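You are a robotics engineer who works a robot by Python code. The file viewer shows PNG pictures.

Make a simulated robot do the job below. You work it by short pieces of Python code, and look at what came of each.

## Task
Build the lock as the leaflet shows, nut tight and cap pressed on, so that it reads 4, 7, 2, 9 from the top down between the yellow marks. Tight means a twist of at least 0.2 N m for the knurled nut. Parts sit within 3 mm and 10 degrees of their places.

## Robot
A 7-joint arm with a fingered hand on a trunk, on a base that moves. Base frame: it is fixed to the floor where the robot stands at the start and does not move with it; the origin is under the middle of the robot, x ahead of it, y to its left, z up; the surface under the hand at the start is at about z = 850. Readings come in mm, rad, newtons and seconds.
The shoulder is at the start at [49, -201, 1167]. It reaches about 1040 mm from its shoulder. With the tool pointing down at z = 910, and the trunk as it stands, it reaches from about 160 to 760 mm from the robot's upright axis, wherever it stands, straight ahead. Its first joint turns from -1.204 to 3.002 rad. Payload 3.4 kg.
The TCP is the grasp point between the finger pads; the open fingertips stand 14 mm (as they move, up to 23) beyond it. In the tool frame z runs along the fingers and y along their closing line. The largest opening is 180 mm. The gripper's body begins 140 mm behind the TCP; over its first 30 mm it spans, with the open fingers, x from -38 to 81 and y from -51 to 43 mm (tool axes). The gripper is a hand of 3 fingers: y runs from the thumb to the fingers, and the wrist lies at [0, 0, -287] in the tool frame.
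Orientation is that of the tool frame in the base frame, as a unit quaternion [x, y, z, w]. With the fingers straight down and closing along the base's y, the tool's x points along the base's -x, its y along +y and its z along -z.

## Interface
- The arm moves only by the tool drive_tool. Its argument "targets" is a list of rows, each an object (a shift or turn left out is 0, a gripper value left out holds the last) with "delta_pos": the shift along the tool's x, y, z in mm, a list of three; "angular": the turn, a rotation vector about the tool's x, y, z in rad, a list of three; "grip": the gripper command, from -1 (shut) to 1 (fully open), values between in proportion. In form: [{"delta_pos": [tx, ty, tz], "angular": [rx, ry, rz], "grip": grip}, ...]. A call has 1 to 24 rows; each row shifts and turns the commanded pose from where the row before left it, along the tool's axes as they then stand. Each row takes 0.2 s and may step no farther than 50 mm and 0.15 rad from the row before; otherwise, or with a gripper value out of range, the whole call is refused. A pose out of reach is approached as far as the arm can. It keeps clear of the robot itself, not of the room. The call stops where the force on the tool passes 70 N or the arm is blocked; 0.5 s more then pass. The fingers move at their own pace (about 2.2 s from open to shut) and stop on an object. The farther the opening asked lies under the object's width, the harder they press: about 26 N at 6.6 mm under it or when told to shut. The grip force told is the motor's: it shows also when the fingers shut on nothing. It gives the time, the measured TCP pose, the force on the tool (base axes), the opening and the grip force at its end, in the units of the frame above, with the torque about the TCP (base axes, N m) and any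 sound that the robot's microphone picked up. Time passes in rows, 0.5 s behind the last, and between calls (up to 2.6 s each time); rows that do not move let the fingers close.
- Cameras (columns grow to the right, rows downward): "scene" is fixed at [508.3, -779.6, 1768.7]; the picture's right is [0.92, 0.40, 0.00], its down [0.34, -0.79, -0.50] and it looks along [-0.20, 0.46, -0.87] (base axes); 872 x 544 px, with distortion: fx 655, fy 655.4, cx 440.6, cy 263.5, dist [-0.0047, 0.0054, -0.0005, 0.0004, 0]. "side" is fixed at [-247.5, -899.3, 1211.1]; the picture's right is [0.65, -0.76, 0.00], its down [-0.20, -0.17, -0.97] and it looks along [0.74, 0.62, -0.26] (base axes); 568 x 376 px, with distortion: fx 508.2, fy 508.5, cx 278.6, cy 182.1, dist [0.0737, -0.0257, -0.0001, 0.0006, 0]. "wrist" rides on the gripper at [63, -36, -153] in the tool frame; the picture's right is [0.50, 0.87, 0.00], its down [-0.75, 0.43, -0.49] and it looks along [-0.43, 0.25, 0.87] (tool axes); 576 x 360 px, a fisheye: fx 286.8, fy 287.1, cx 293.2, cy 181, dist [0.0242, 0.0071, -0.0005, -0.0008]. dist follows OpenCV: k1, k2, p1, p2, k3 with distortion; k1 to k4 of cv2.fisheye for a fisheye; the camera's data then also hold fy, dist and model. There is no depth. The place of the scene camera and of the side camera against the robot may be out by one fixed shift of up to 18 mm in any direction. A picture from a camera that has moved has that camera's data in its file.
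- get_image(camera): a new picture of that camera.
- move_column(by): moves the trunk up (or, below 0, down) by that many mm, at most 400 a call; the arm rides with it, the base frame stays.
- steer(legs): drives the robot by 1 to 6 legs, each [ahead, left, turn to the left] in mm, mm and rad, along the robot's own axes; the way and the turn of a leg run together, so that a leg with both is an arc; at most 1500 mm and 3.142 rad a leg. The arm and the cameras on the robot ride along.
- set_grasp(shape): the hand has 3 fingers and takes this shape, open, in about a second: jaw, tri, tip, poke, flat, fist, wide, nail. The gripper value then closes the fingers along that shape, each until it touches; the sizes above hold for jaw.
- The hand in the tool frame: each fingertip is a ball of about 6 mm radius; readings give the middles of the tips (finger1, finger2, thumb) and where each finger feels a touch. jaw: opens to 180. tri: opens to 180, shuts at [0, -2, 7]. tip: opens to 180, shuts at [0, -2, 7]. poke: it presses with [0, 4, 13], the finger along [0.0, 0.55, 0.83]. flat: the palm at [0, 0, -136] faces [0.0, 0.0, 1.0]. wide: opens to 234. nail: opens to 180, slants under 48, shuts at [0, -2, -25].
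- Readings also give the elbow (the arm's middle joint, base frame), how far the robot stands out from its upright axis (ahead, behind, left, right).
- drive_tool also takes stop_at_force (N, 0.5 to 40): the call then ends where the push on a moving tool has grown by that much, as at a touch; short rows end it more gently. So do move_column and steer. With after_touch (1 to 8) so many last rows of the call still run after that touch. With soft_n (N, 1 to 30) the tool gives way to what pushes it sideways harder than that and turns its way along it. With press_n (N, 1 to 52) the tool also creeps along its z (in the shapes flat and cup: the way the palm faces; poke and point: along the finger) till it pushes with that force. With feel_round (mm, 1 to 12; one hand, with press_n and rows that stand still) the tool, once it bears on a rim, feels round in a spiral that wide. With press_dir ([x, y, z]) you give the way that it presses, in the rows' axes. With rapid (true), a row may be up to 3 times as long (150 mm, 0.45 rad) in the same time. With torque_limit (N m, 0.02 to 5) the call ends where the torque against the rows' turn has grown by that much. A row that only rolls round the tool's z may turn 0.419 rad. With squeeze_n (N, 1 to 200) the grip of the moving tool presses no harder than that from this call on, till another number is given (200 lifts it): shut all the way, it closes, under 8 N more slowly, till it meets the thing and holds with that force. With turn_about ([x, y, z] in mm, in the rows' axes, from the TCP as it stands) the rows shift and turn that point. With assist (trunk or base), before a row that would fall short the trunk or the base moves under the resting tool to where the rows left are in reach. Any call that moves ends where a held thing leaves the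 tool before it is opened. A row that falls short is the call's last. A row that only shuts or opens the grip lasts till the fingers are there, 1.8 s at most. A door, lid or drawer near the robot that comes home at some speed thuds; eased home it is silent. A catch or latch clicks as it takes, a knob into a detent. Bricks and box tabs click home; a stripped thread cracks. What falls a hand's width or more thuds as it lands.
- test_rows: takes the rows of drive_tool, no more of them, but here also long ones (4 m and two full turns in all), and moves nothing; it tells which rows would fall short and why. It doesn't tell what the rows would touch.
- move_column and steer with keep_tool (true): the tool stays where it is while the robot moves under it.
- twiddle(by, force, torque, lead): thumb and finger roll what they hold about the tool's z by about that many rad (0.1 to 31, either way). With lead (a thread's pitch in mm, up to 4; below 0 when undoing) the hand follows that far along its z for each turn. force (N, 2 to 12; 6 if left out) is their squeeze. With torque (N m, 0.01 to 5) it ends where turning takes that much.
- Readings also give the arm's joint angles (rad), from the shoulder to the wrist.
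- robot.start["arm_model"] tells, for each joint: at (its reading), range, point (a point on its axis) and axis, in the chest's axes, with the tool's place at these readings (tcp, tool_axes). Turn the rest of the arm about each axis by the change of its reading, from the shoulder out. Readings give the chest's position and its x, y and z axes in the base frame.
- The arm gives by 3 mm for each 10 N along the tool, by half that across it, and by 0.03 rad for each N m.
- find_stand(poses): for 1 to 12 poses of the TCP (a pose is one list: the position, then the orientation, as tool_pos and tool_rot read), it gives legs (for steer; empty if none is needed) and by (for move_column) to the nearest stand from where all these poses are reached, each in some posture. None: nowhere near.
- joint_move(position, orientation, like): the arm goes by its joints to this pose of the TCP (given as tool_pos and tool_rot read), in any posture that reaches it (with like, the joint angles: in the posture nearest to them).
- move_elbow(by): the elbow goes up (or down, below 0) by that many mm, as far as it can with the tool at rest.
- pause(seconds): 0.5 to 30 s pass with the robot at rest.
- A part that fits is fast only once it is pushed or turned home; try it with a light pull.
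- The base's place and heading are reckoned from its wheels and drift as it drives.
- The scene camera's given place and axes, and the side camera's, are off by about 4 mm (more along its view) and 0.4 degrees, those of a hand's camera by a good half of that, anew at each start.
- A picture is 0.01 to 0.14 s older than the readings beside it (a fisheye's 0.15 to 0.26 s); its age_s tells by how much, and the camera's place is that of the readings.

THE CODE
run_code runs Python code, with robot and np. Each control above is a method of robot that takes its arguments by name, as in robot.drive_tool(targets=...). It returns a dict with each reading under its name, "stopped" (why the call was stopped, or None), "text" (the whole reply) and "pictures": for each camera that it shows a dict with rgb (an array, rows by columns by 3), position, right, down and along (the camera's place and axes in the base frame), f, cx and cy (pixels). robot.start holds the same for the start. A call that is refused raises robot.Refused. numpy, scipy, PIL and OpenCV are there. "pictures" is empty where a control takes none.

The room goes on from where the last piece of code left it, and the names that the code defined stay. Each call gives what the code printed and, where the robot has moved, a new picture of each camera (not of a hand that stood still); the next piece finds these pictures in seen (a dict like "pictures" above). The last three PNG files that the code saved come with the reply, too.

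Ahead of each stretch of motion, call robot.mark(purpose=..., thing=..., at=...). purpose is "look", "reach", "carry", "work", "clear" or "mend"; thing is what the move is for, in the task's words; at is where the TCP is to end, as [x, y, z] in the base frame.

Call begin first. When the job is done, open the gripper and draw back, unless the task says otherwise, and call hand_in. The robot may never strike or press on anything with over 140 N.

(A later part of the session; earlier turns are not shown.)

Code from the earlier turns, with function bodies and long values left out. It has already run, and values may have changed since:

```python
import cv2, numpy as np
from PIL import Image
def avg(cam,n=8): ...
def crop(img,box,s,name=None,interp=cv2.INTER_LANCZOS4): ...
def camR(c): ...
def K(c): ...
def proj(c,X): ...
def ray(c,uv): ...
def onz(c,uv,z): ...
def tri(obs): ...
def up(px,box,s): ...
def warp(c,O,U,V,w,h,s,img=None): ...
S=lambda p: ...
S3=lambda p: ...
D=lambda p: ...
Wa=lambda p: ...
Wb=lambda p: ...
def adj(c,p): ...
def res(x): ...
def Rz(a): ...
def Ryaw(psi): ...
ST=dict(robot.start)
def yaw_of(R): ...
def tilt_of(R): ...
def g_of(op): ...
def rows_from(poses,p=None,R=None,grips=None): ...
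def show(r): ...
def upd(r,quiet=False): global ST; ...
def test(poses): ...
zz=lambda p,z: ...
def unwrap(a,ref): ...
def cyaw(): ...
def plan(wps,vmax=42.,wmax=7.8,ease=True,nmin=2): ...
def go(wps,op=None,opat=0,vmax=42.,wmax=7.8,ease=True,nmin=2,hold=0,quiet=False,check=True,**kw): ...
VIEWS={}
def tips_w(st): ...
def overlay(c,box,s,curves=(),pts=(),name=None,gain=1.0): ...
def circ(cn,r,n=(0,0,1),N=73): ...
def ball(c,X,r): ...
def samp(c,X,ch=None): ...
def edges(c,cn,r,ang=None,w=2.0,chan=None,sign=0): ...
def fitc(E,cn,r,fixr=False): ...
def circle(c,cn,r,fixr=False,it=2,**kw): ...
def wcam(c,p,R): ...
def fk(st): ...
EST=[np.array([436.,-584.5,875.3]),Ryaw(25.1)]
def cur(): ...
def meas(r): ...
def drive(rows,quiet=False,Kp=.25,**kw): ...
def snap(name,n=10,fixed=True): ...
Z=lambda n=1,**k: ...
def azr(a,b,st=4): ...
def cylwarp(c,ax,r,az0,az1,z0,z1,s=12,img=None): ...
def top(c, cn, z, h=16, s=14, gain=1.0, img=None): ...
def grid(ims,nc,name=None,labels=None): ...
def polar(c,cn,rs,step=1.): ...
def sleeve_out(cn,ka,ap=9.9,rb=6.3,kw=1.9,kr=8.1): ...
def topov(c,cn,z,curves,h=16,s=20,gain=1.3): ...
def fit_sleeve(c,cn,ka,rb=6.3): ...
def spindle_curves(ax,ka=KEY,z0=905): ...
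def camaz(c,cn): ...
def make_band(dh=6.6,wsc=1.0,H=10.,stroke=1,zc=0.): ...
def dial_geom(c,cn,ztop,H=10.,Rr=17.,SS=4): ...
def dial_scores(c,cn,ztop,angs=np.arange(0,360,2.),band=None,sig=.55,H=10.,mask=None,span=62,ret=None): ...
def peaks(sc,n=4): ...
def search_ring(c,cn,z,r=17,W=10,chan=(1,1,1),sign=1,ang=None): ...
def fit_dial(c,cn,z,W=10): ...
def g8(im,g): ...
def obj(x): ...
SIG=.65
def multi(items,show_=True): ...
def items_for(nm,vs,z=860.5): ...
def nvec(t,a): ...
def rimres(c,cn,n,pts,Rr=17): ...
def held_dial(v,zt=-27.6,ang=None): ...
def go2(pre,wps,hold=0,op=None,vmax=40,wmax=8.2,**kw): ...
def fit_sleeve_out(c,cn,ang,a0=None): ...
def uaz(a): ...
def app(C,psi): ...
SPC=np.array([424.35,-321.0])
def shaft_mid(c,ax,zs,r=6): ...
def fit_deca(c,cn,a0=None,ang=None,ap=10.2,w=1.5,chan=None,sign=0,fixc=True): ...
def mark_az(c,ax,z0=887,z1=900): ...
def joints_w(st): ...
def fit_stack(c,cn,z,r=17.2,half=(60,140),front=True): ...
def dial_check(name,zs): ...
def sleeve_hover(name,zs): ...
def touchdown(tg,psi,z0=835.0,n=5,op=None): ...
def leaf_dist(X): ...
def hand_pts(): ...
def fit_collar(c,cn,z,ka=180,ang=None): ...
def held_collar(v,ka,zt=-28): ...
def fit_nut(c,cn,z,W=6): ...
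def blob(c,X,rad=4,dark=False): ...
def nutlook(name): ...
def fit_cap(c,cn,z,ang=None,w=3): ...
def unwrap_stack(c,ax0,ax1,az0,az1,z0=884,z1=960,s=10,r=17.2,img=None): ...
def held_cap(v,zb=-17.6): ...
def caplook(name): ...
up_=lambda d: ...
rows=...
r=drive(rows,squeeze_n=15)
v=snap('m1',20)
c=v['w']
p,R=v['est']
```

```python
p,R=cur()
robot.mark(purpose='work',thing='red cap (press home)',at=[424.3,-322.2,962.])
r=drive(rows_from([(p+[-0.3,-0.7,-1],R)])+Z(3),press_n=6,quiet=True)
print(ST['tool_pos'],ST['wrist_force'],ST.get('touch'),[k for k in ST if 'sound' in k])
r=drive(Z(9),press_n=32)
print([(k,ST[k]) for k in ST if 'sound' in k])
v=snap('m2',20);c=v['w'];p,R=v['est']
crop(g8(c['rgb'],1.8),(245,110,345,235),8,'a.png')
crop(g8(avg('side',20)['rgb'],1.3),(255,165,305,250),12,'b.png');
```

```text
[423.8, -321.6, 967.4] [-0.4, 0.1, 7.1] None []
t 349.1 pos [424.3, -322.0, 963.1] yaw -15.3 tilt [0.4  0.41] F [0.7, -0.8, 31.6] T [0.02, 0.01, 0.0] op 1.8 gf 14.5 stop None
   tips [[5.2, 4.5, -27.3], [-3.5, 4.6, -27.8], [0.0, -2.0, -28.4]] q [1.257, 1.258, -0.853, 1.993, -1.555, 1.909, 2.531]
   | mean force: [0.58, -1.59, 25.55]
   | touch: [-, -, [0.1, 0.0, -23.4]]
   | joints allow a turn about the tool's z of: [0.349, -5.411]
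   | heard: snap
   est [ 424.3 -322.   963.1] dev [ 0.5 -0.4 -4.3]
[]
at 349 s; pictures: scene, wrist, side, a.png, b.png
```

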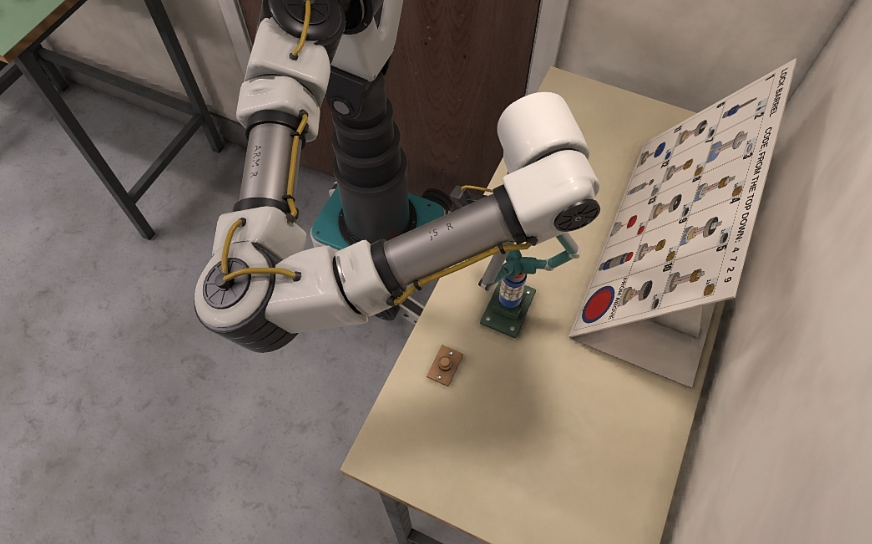

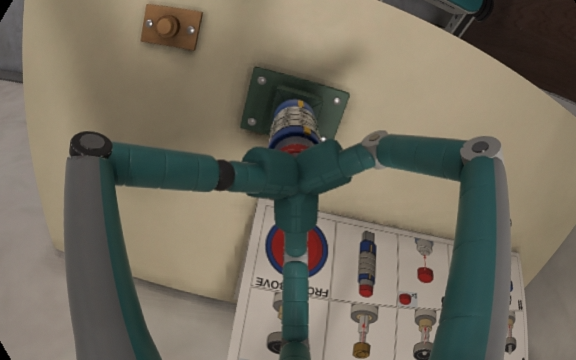

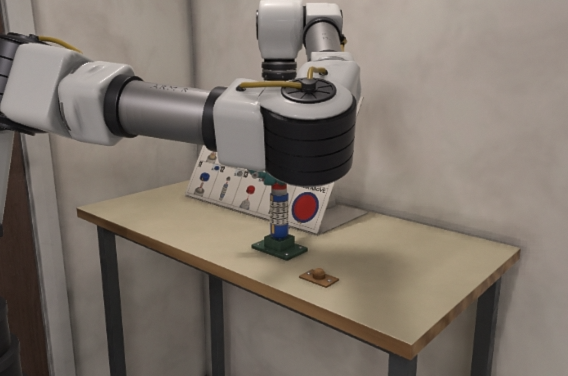

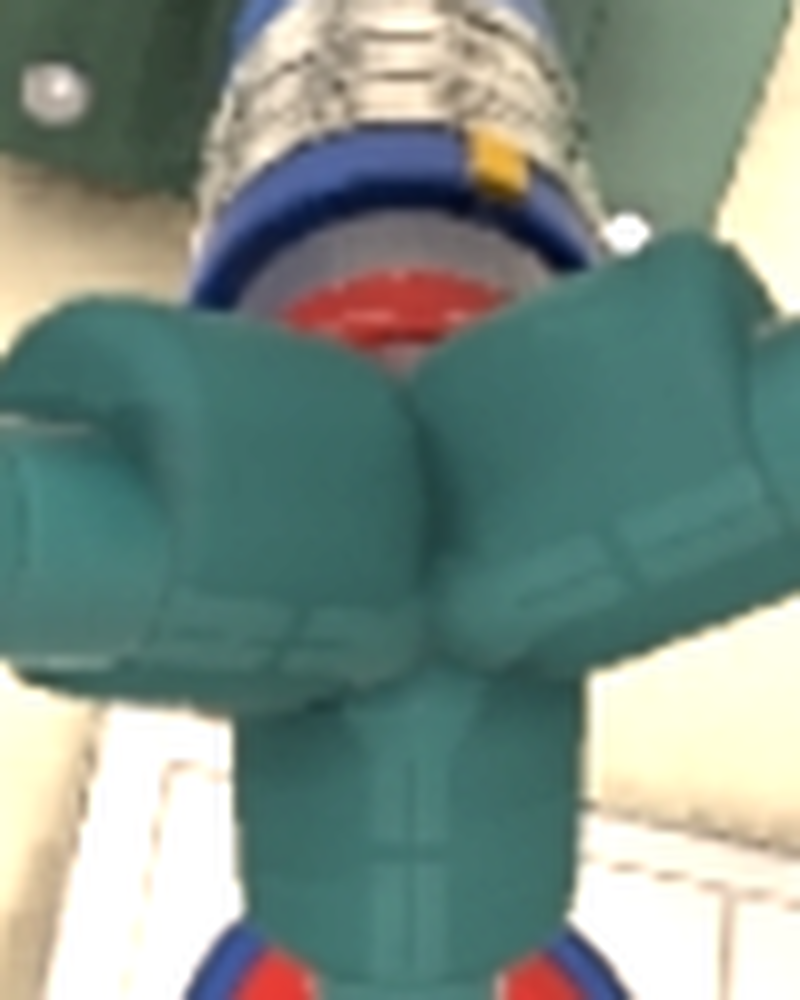

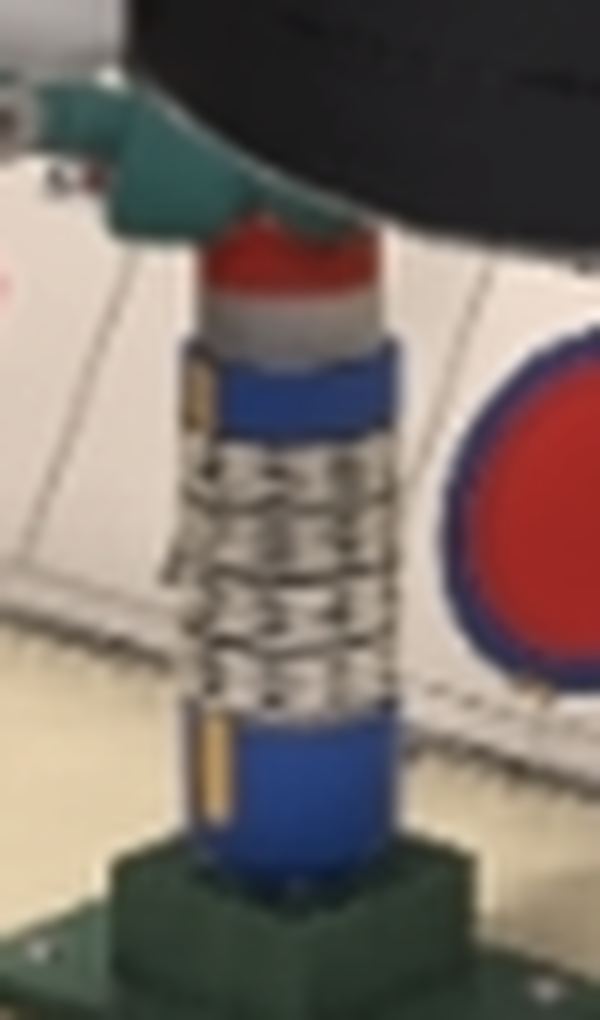

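```python
EST[0]=np.array([424.3,-322.0,953.6]);EST[1]=Ryaw(-15.3)
p,R=cur()
robot.mark(purpose='work',thing='red cap (light pull)',at=[424.3,-322.2,956.])
rows=rows_from([(zz(p,z),R) for z in (960,966,970.5)])+Z(1,grip=g_of(36))+rows_from([(zz(p,z),R) for z in (961,953)],p=zz(p,970.5),R=R)+Z(1)+Z(1,grip=-1)+Z(1)
r=drive(rows,squeeze_n=7)
d0=avg('side',20)
r=drive([up_(1.3)]*4+Z(3),squeeze_n=7)
d1=avg('side',20)
Image.fromarray(np.hstack([crop(g8(d['rgb'],1.3),(255,165,305,250),12) for d in (d0,d1)])).save('b.png')
v=snap('m3',20);crop(g8(v['w']['rgb'],1.8),(245,110,345,235),8,'a.png');
```

```text
t 352.6 pos [423.4, -322.8, 950.1] yaw -15.4 tilt [0.03 0.23] F [1.2, 0.6, -0.8] T [0.02, -0.02, -0.03] op 24.0 gf 5.0 stop None
   tips [[15.7, 9.2, -24.7], [-16.4, 10.4, -24.7], [-0.2, -16.9, -25.0]] q [1.234, 1.26, -0.86, 2.007, -1.567, 1.892, 2.538]
   | mean force: [0.09, 0.24, 0.16]
   | touch: [[12.6, 7.6, -23.3], [-12.1, 7.5, -23.5], [0.0, -13.1, -25.6]]
   | joints allow a turn about the tool's z of: [0.349, -5.411]
   est [ 424.07 -322.2   952.27] dev [-0.9 -0.8 -2.9]
t 354.1 pos [423.5, -321.6, 953.9] yaw -15.3 tilt [-0.2   0.26] F [0.7, 0.5, -3.0] T [0.03, -0.03, -0.01] op 23.2 gf 7.5 stop None
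   tips [[14.2, 8.8, -24.7], [-16.4, 10.4, -24.7], [-0.2, -16.9, -25.0]] q [1.239, 1.258, -0.857, 2.005, -1.562, 1.901, 2.539]
   | mean force: [-0.04, 0.21, -3.22]
   | touch: [[12.1, 6.6, -23.4], [-11.9, 8.2, -20.8], [0.5, -13.0, -25.8]]
   | joints allow a turn about the tool's z of: [0.349, -5.411]
   est [ 423.93 -322.05  956.58] dev [-0.57  0.61 -3.57]
at 354 s; pictures: scene, wrist, side, b.png, a.png
```

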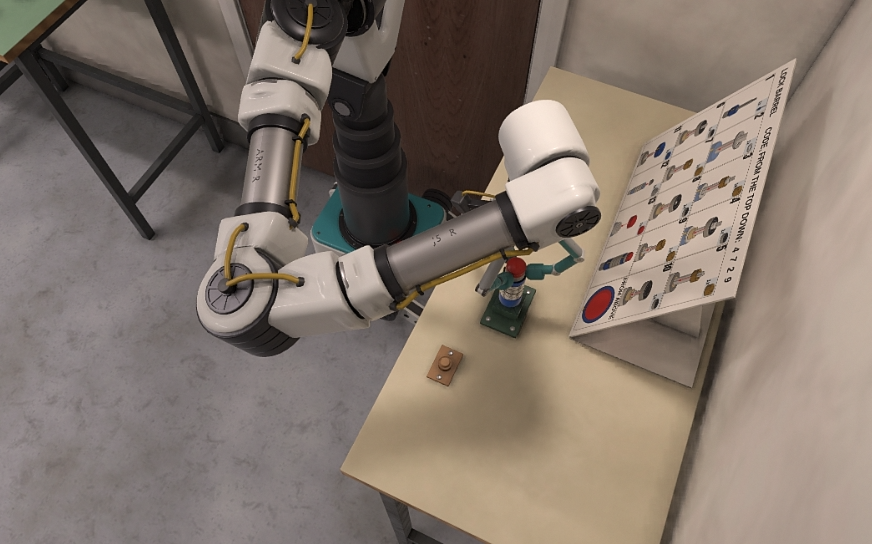

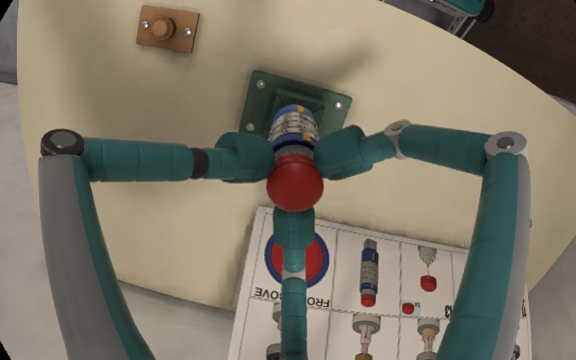

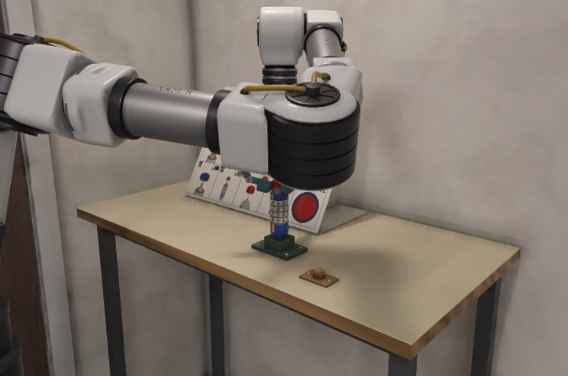

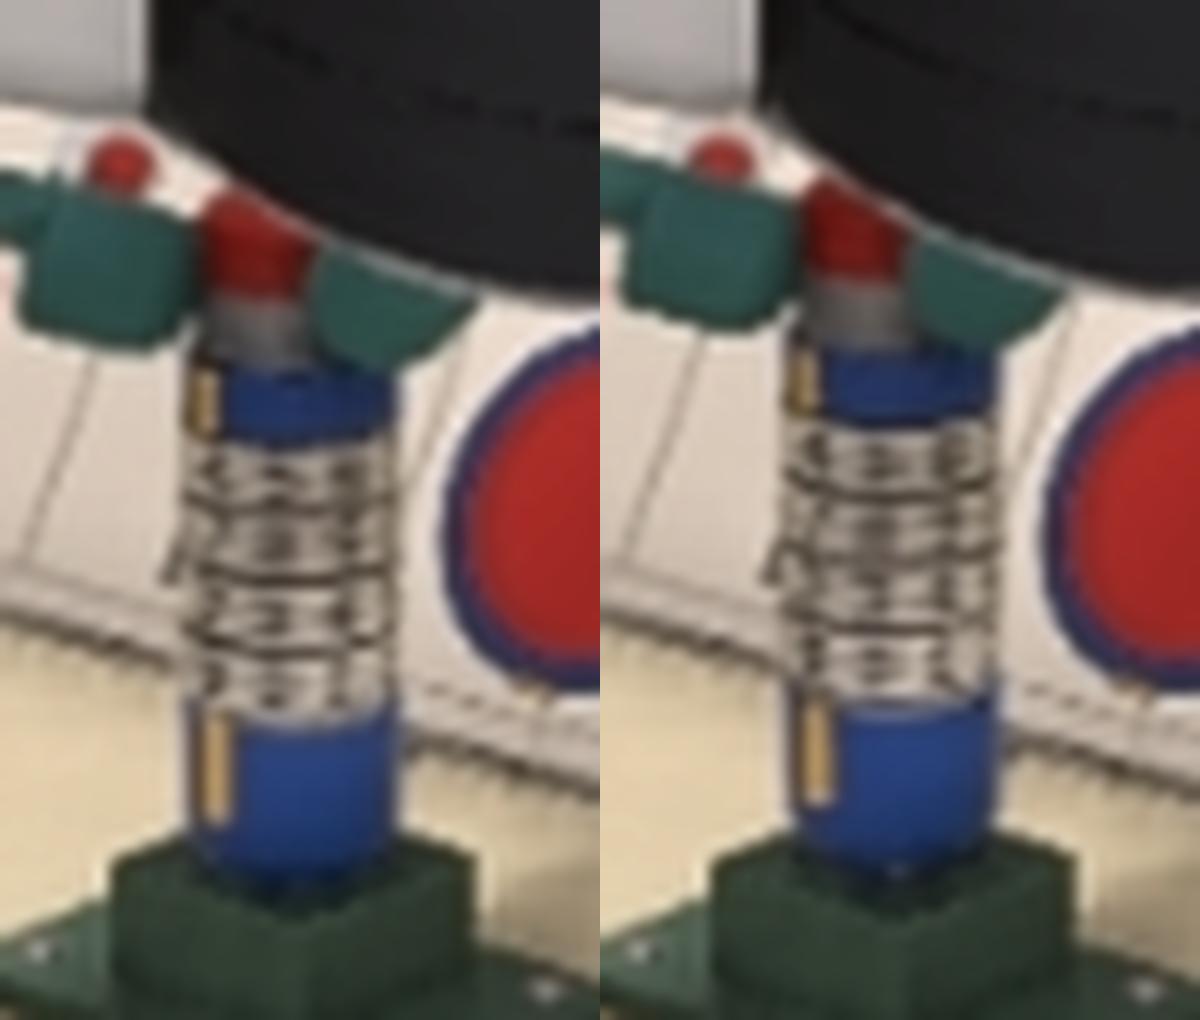

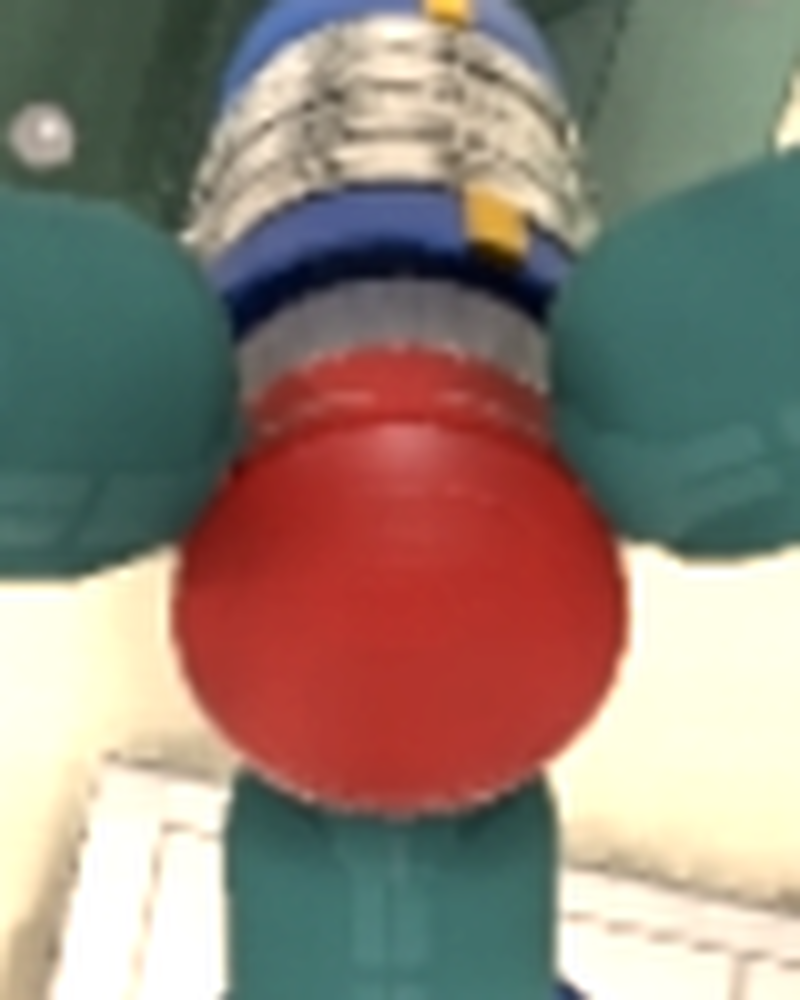

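```python
robot.mark(purpose='work',thing='lock (set back down in its holder)',at=[423.5,-322.,949.5])
r=drive([up_(-1.5)]*4+Z(2),squeeze_n=7)
EST[0],EST[1]=meas(r)
p,R=cur()
robot.mark(purpose='clear',thing='lock',at=[365.,-322.,1090.])
drive(Z(1,grip=g_of(44)),quiet=True)
p,R=cur()
pre=[(np.r_[p[:2],z],R) for z in (p[2]+7,p[2]+20,p[2]+40,p[2]+65)]
sv=cur();EST[0],EST[1]=pre[-1][0].copy(),pre[-1][1].copy()
poses,ys=plan([([405,-322,1060],cyaw()),([365,-322,1090],cyaw())],30,8.2,ease=True);EST[0],EST[1]=sv
poses=pre+poses+[poses[-1]]*2
rows=rows_from(poses,grips=[None]*5+[g_of(110)]*(len(poses)-5))
t=robot.test_rows(targets=rows)['text'];assert t.startswith('every row'),t
r=drive(rows)
v=snap('n1',30)
dd=avg('side',40);ss=avg('scene',20)
crop(g8(dd['rgb'],1.3),(252,168,308,258),12,'b.png')
u=proj(v['w'],np.array([[424,-321,930.]]))[0].astype(int)
crop(g8(v['w']['rgb'],1.6),(u[0]-45,u[1]-60,u[0]+45,u[1]+60),9,'a.png');
```

```text
t 355.4 pos [424.9, -322.7, 949.7] yaw -15.3 tilt [-0.08  0.24] F [0.5, -0.5, 1.4] T [0.04, 0.0, -0.02] op 22.9 gf 7.5 stop None
   tips [[14.2, 8.8, -24.7], [-16.4, 10.4, -24.7], [-0.2, -16.9, -25.0]] q [1.232, 1.26, -0.86, 2.005, -1.567, 1.892, 2.536]
   | mean force: [0.39, 1.0, 0.67]
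   | touch: [[11.9, 7.1, -22.1], [-12.3, 8.0, -21.6], [0.6, -13.0, -26.1]]
   | joints allow a turn about the tool's z of: [0.349, -5.411]
   est [ 424.17 -322.21  950.36] dev [ 0.97 -0.66 -0.88]
t 359.0 pos [365.2, -320.5, 1088.7] yaw -15.2 tilt [ 0.07 -0.36] F [0.0, 0.3, -0.5] T [0.03, 0.0, -0.01] op 109.1 gf 0.2 stop None
   tips [[51.6, 30.4, 8.1], [-52.5, 30.4, 6.0], [-0.3, -61.3, 6.5]] q [2.014, 1.314, -1.365, 2.03, -1.237, 2.012, 2.635]
   | mean force: [-0.49, 0.25, 0.21]
   | joints allow a turn about the tool's z of: [0.349, -5.585]
   est [ 365.05 -321.62 1089.67] dev [ 0.2  1.5 -1.3]
at 359 s; pictures: scene, wrist, side, b.png, a.png
```

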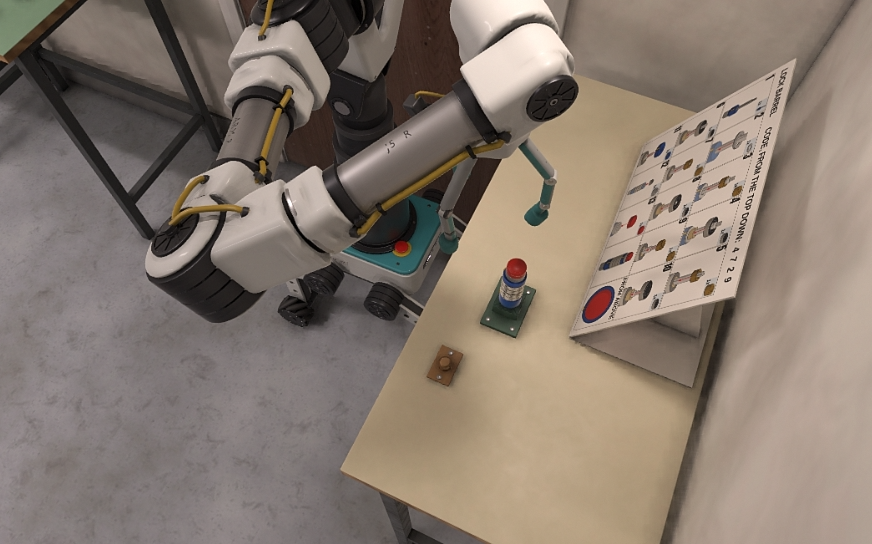

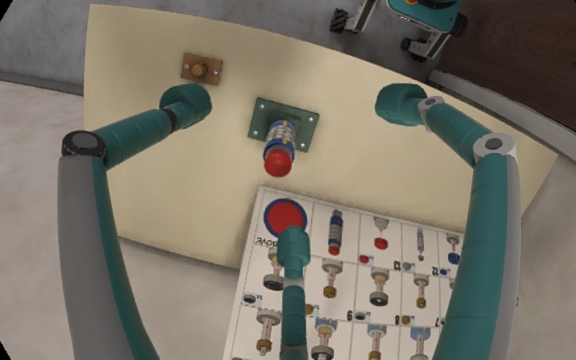

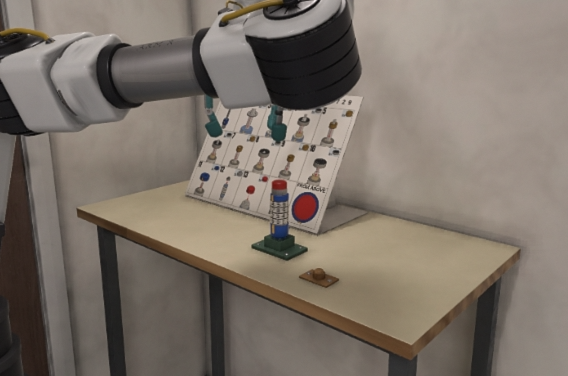

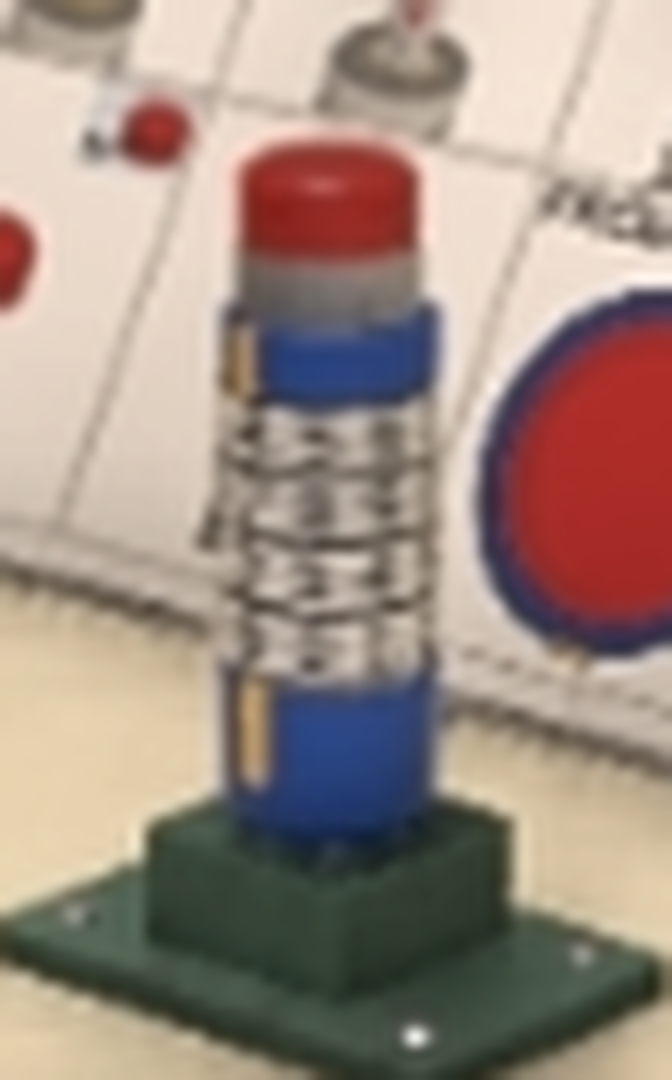

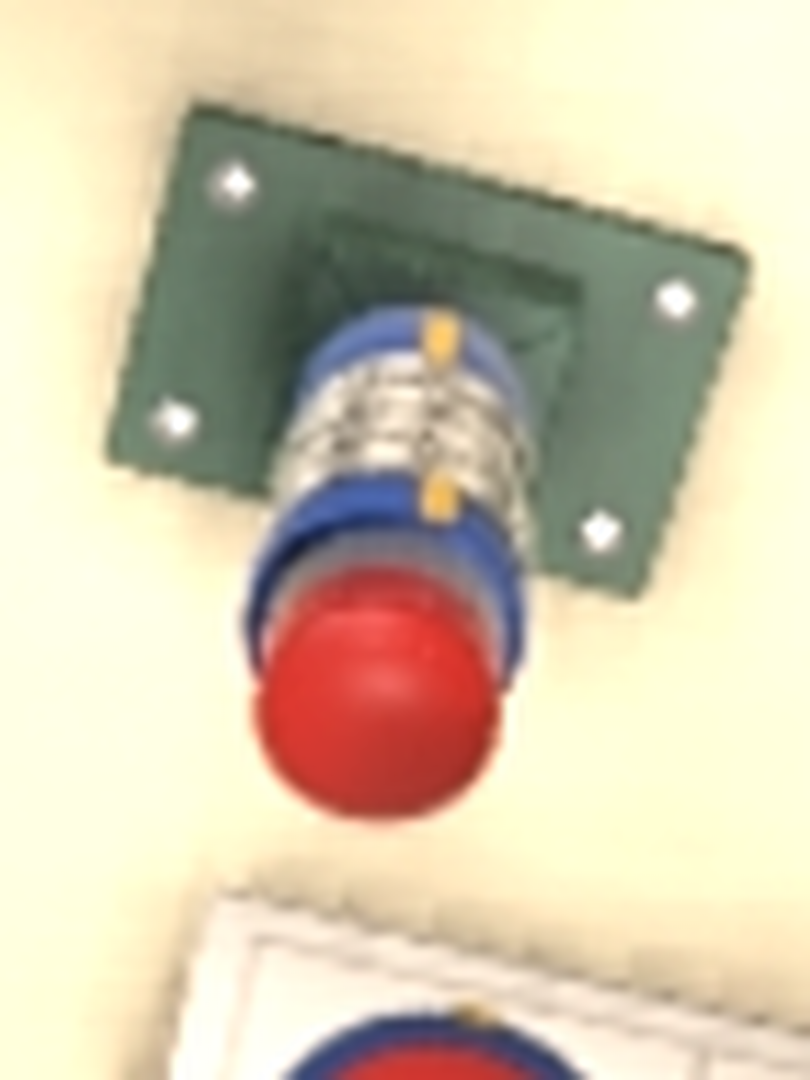

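```python
res=[]
for nm in ('l5','l7','l9','m1','m2','m3','n1'):
    v=VIEWS[nm];c=v['w'];cz=camaz(c,zz(SPC,930));dz=3 if nm=='m3' else 0
    b0=circle(c,zz(SPC,880+dz),17.15,ang=cz+np.r_[np.arange(-55,56,3)],chan=[0,0,1],sign=-1,w=4,it=3,fixr=True)
    col=circle(c,zz(b0[0],949.2+dz),17.15,ang=np.r_[np.arange(cz-52,158,2),np.arange(182,cz+49,2)],chan=[1,0,0],sign=1,w=3,it=3,fixr=True)
    out=[]
    for ax,lo,hi in ((b0[0],892,902),(col[0],952,958)):
        im,a,z=unwrap_stack(c,ax,ax,140,210,z0=lo+dz,z1=hi+dz,r=18.0)
        pr=(im.astype(float)@[1,0,-1]).mean(0);m=(pr>(pr.max()+np.percentile(pr,30))/2)&(abs(a-173)<22);out.append(round(float(a[m].mean()),1))
    print(nm,'marks low/top',out,'diff %.1f'%(out[1]-out[0]))
d=VIEWS['n1']['d'];d=dict(d,rgb=dd['rgb'])
for dig,zt in ((4,949.0),(7,938.3),(2,927.6),(9,916.9)):
    best=None
    for dz in (-1,-.5,0,.5,1):
        for dl in (-1,-.5,0,.5,1):
            cn=zz(np.array([424.2,-321.2])+dl*uaz(130),zt+dz);sc=dial_scores(d,cn,cn[2],sig=SIG)
            if best is None or sc.max()>best[0]: best=(sc.max(),peaks(sc,3),dz,dl)
    print(dig,'expected theta0',(177.8-36*dig)%360,best[1:])
```

```text
l5 marks low/top [177.7, 170.7] diff -7.0
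l7 marks low/top [178.0, 170.2] diff -7.8
l9 marks low/top [178.7, 171.8] diff -6.9
m1 marks low/top [178.2, 171.2] diff -7.0
m2 marks low/top [178.4, 171.7] diff -6.7
m3 marks low/top [178.7, 171.4] diff -7.3
n1 marks low/top [178.7, 171.5] diff -7.2
4 expected theta0 33.80000000000001 ([(34.0, 0.84), (250.0, 0.79), (212.0, 0.78)], 1, 0)
7 expected theta0 285.8 ([(286.0, 0.89), (104.0, 0.86), (68.0, 0.8)], 1, 0.5)
2 expected theta0 105.80000000000001 ([(98.0, 0.85), (280.0, 0.79), (62.0, 0.77)], 1, -0.5)
9 expected theta0 213.8 ([(176.0, 0.82), (250.0, 0.82), (212.0, 0.81)], 0, 1)
at 359 s; pictures: none, as the robot has not moved
```

```python
d=dict(VIEWS['n1']['d'],rgb=dd['rgb'],fl=dd['fl'])
# lateral centre from the blue parts' silhouettes
u=np.r_[uaz(camaz(d,zz(SPC,930))+90),0];t=np.arange(-24,24,.05);cen={}
for z in (893,897,952,955):
    I=samp(d,zz([424.2,-321.2],z)+np.outer(t,u))@[1,0,0.];g=np.abs(np.gradient(I))
    a=t[np.argmax(g*(np.abs(t+17)<3))];b=t[np.argmax(g*(np.abs(t-17)<3))];cen[z]=(a+b)/2;print(z,round((a+b)/2,2),round((b-a)/2,2))
dl=np.mean(list(cen.values()))
for dig,zt in ((4,949.0),(7,938.3),(2,927.6),(9,916.9)):
    rr=[]
    for dz in np.arange(-1,2.6,.5):
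        cn=zz(np.array([424.2,-321.2])+dl*u[:2],zt+dz);sc=dial_scores(d,cn,cn[2],sig=SIG);rr.append((sc.max(),peaks(sc,3),float(dz)))
    print(dig,'expected',round((177.8-36*dig)%360,1),max(rr,key=lambda x:x[0])[1:])
ims=[]
for nm in ('l5','l7','l9','m3','n1'):
    v=VIEWS[nm];c=v['w'];cz=camaz(c,zz(SPC,930));dz=3 if nm=='m3' else 0
    b0=circle(c,zz(SPC,880+dz),17.15,ang=cz+np.r_[np.arange(-55,56,3)],chan=[0,0,1],sign=-1,w=4,it=3,fixr=True)
    col=circle(c,zz(b0[0],949.2+dz),17.15,ang=np.r_[np.arange(cz-52,158,2),np.arange(182,cz+49,2)],chan=[1,0,0],sign=1,w=3,it=3,fixr=True)
    im,a,z=unwrap_stack(c,b0[0],b0[0]+(col[0]-b0[0])*(79.4/69.2),150,240,z0=895+dz,z1=956+dz)
    ims.append(im.astype(float)/im.mean())
m=np.mean(ims,0);m=np.clip(m/np.percentile(m,99)*255,0,255).astype(np.uint8).copy()
for k in (178,214): m[:,int(np.argmin(abs(a-k)))]=[0,255,0]
sd,a2,z2=unwrap_stack(d,np.array([424.2,-321.2])+dl*u[:2],np.array([424.2,-321.2])+dl*u[:2],150,275,z0=895,z1=956)
sd=g8(sd,1.3).copy()
for k in (178,214,250): sd[::4,int(np.argmin(abs(a2-k)))]=[0,255,0]
Image.fromarray(cv2.resize(np.hstack([m[:600],sd[:600]]),None,fx=1.5,fy=1.5)).save('a.png')
```

```text
893 -0.8 16.15
897 0.38 14.53
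952 -0.5 16.8
955 -0.37 16.88
4 expected 33.8 ([(34.0, 0.86), (250.0, 0.81), (322.0, 0.79)], 1.5)
7 expected 285.8 ([(286.0, 0.88), (104.0, 0.86), (68.0, 0.82)], 1.5)
2 expected 105.8 ([(100.0, 0.85), (66.0, 0.78), (282.0, 0.78)], 1.0)
9 expected 213.8 ([(174.0, 0.79), (138.0, 0.79), (248.0, 0.78)], 0.0)
at 359 s; pictures: a.png
```

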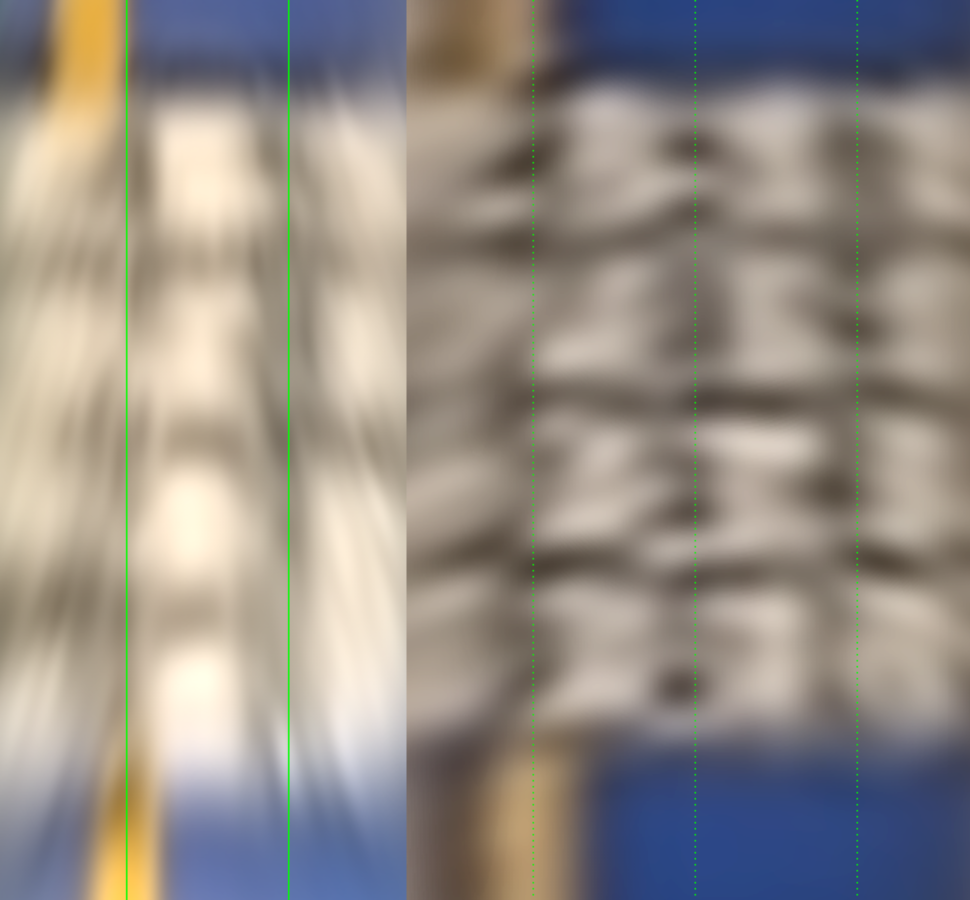

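```python
ims=[]
for nm in ('d0','d1','d2','e1','e2','e3','f1','f2','g1','h1','j1','k1','l1'):
    c=VIEWS[nm]['w'];cn=zz([424.2,-321.2],912);u=proj(c,cn[None])[0]
    dist=np.linalg.norm(c['position']-cn);el=np.degrees(np.arcsin((c['position'][2]-912)/dist))
    ok=10<u[0]<566 and 10<u[1]<356
    print(nm,np.round(u),'dist',round(dist),'elev',round(el),'az',round(camaz(c,cn)),ok)
    if ok:
        cz=camaz(c,cn);im=g8(cylwarp(c,[424.2,-321.2],17.2,cz-70,cz+70,898,930,s=9),1.6).copy()
        cv2.putText(im,'%s az %d'%(nm,cz),(5,280),0,.7,(0,255,0),2);ims.append(im[:288,:376])
while len(ims)%3: ims.append(np.zeros_like(ims[0]))
Image.fromarray(np.vstack([np.hstack(ims[i:i+3]) for i in range(0,len(ims),3)])).save('a.png')
for nm in ('h1','k1','k4','m3'):
    c=VIEWS[nm]['d'];rr=[]
    for dz in np.arange(-1,2.6,.5):
        cn=zz(np.array([424.2,-321.2])+dl*uaz(130),916.9+dz+(3 if nm=='m3' else 0));sc=dial_scores(c,cn,cn[2],sig=SIG);rr.append((sc.max(),peaks(sc,3),float(dz)))
    print(nm,max(rr,key=lambda x:x[0])[1:])
```

```text
d0 [294. 131.] dist 221 elev 70 az 308 True
d1 [610. 197.] dist 268 elev 23 az 303 False
d2 [644. 220.] dist 256 elev 16 az 303 False
e1 [ 272. -245.] dist 173 elev 39 az 94 False
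e2 [ 262. -303.] dist 153 elev 28 az 94 False
e3 [ 262. -304.] dist 153 elev 28 az 94 False
f1 [  17. -207.] dist 258 elev 24 az 94 False
f2 [ -19. -225.] dist 246 elev 17 az 94 False
g1 [691. -52.] dist 361 elev 18 az 75 False
h1 [  45. -256.] dist 299 elev 21 az 107 False
j1 [190. 356.] dist 277 elev 23 az 249 False
k1 [259. 382.] dist 321 elev 21 az 262 False
l1 [398. 383.] dist 349 elev 18 az 285 False
h1 ([(210.0, 0.81), (246.0, 0.78), (138.0, 0.77)], 0.5)
k1 ([(208.0, 0.78), (244.0, 0.77), (136.0, 0.76)], 0.0)
k4 ([(208.0, 0.78), (244.0, 0.77), (136.0, 0.75)], 0.0)
m3 ([(244.0, 0.77), (64.0, 0.76), (206.0, 0.76)], 0.5)
at 359 s; pictures: a.png
```

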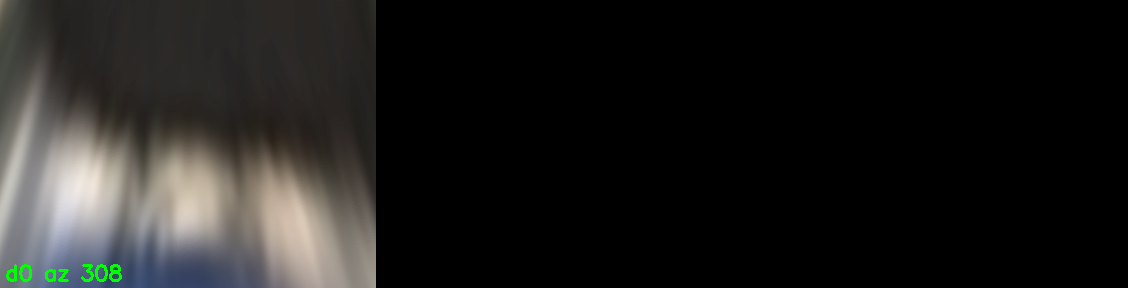

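```python
c=VIEWS['j1']['w']
a=cv2.rotate(crop(g8(c['rgb'],1.7),(158,322,222,360),14),cv2.ROTATE_180)
b=g8(cylwarp(c,[424.2,-322.2],17.2,249-70,249+70,898,920,s=20),1.7)
can=np.zeros((a.shape[0]+b.shape[0],max(a.shape[1],b.shape[1]),3),np.uint8);can[:a.shape[0],:a.shape[1]]=a;can[a.shape[0]:,:b.shape[1]]=b
Image.fromarray(can).save('a.png')
```

```text
at 359 s; pictures: a.png
```

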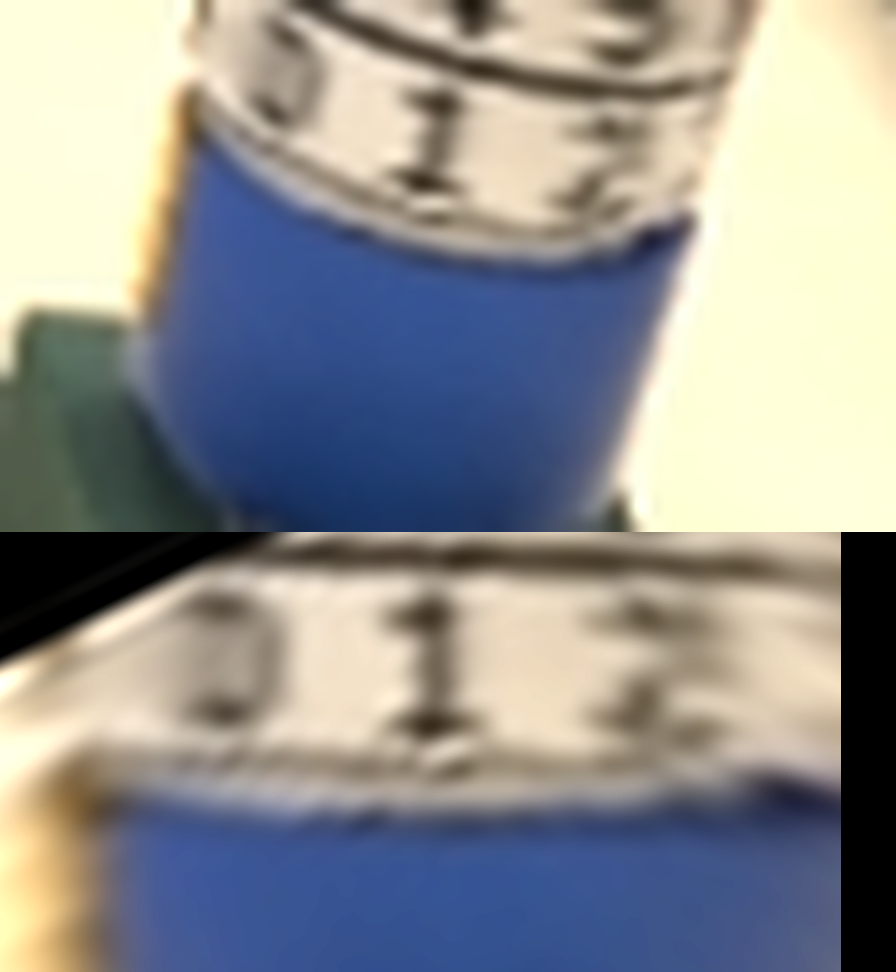

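Request:
hand_in()

```text
Handed in.
```

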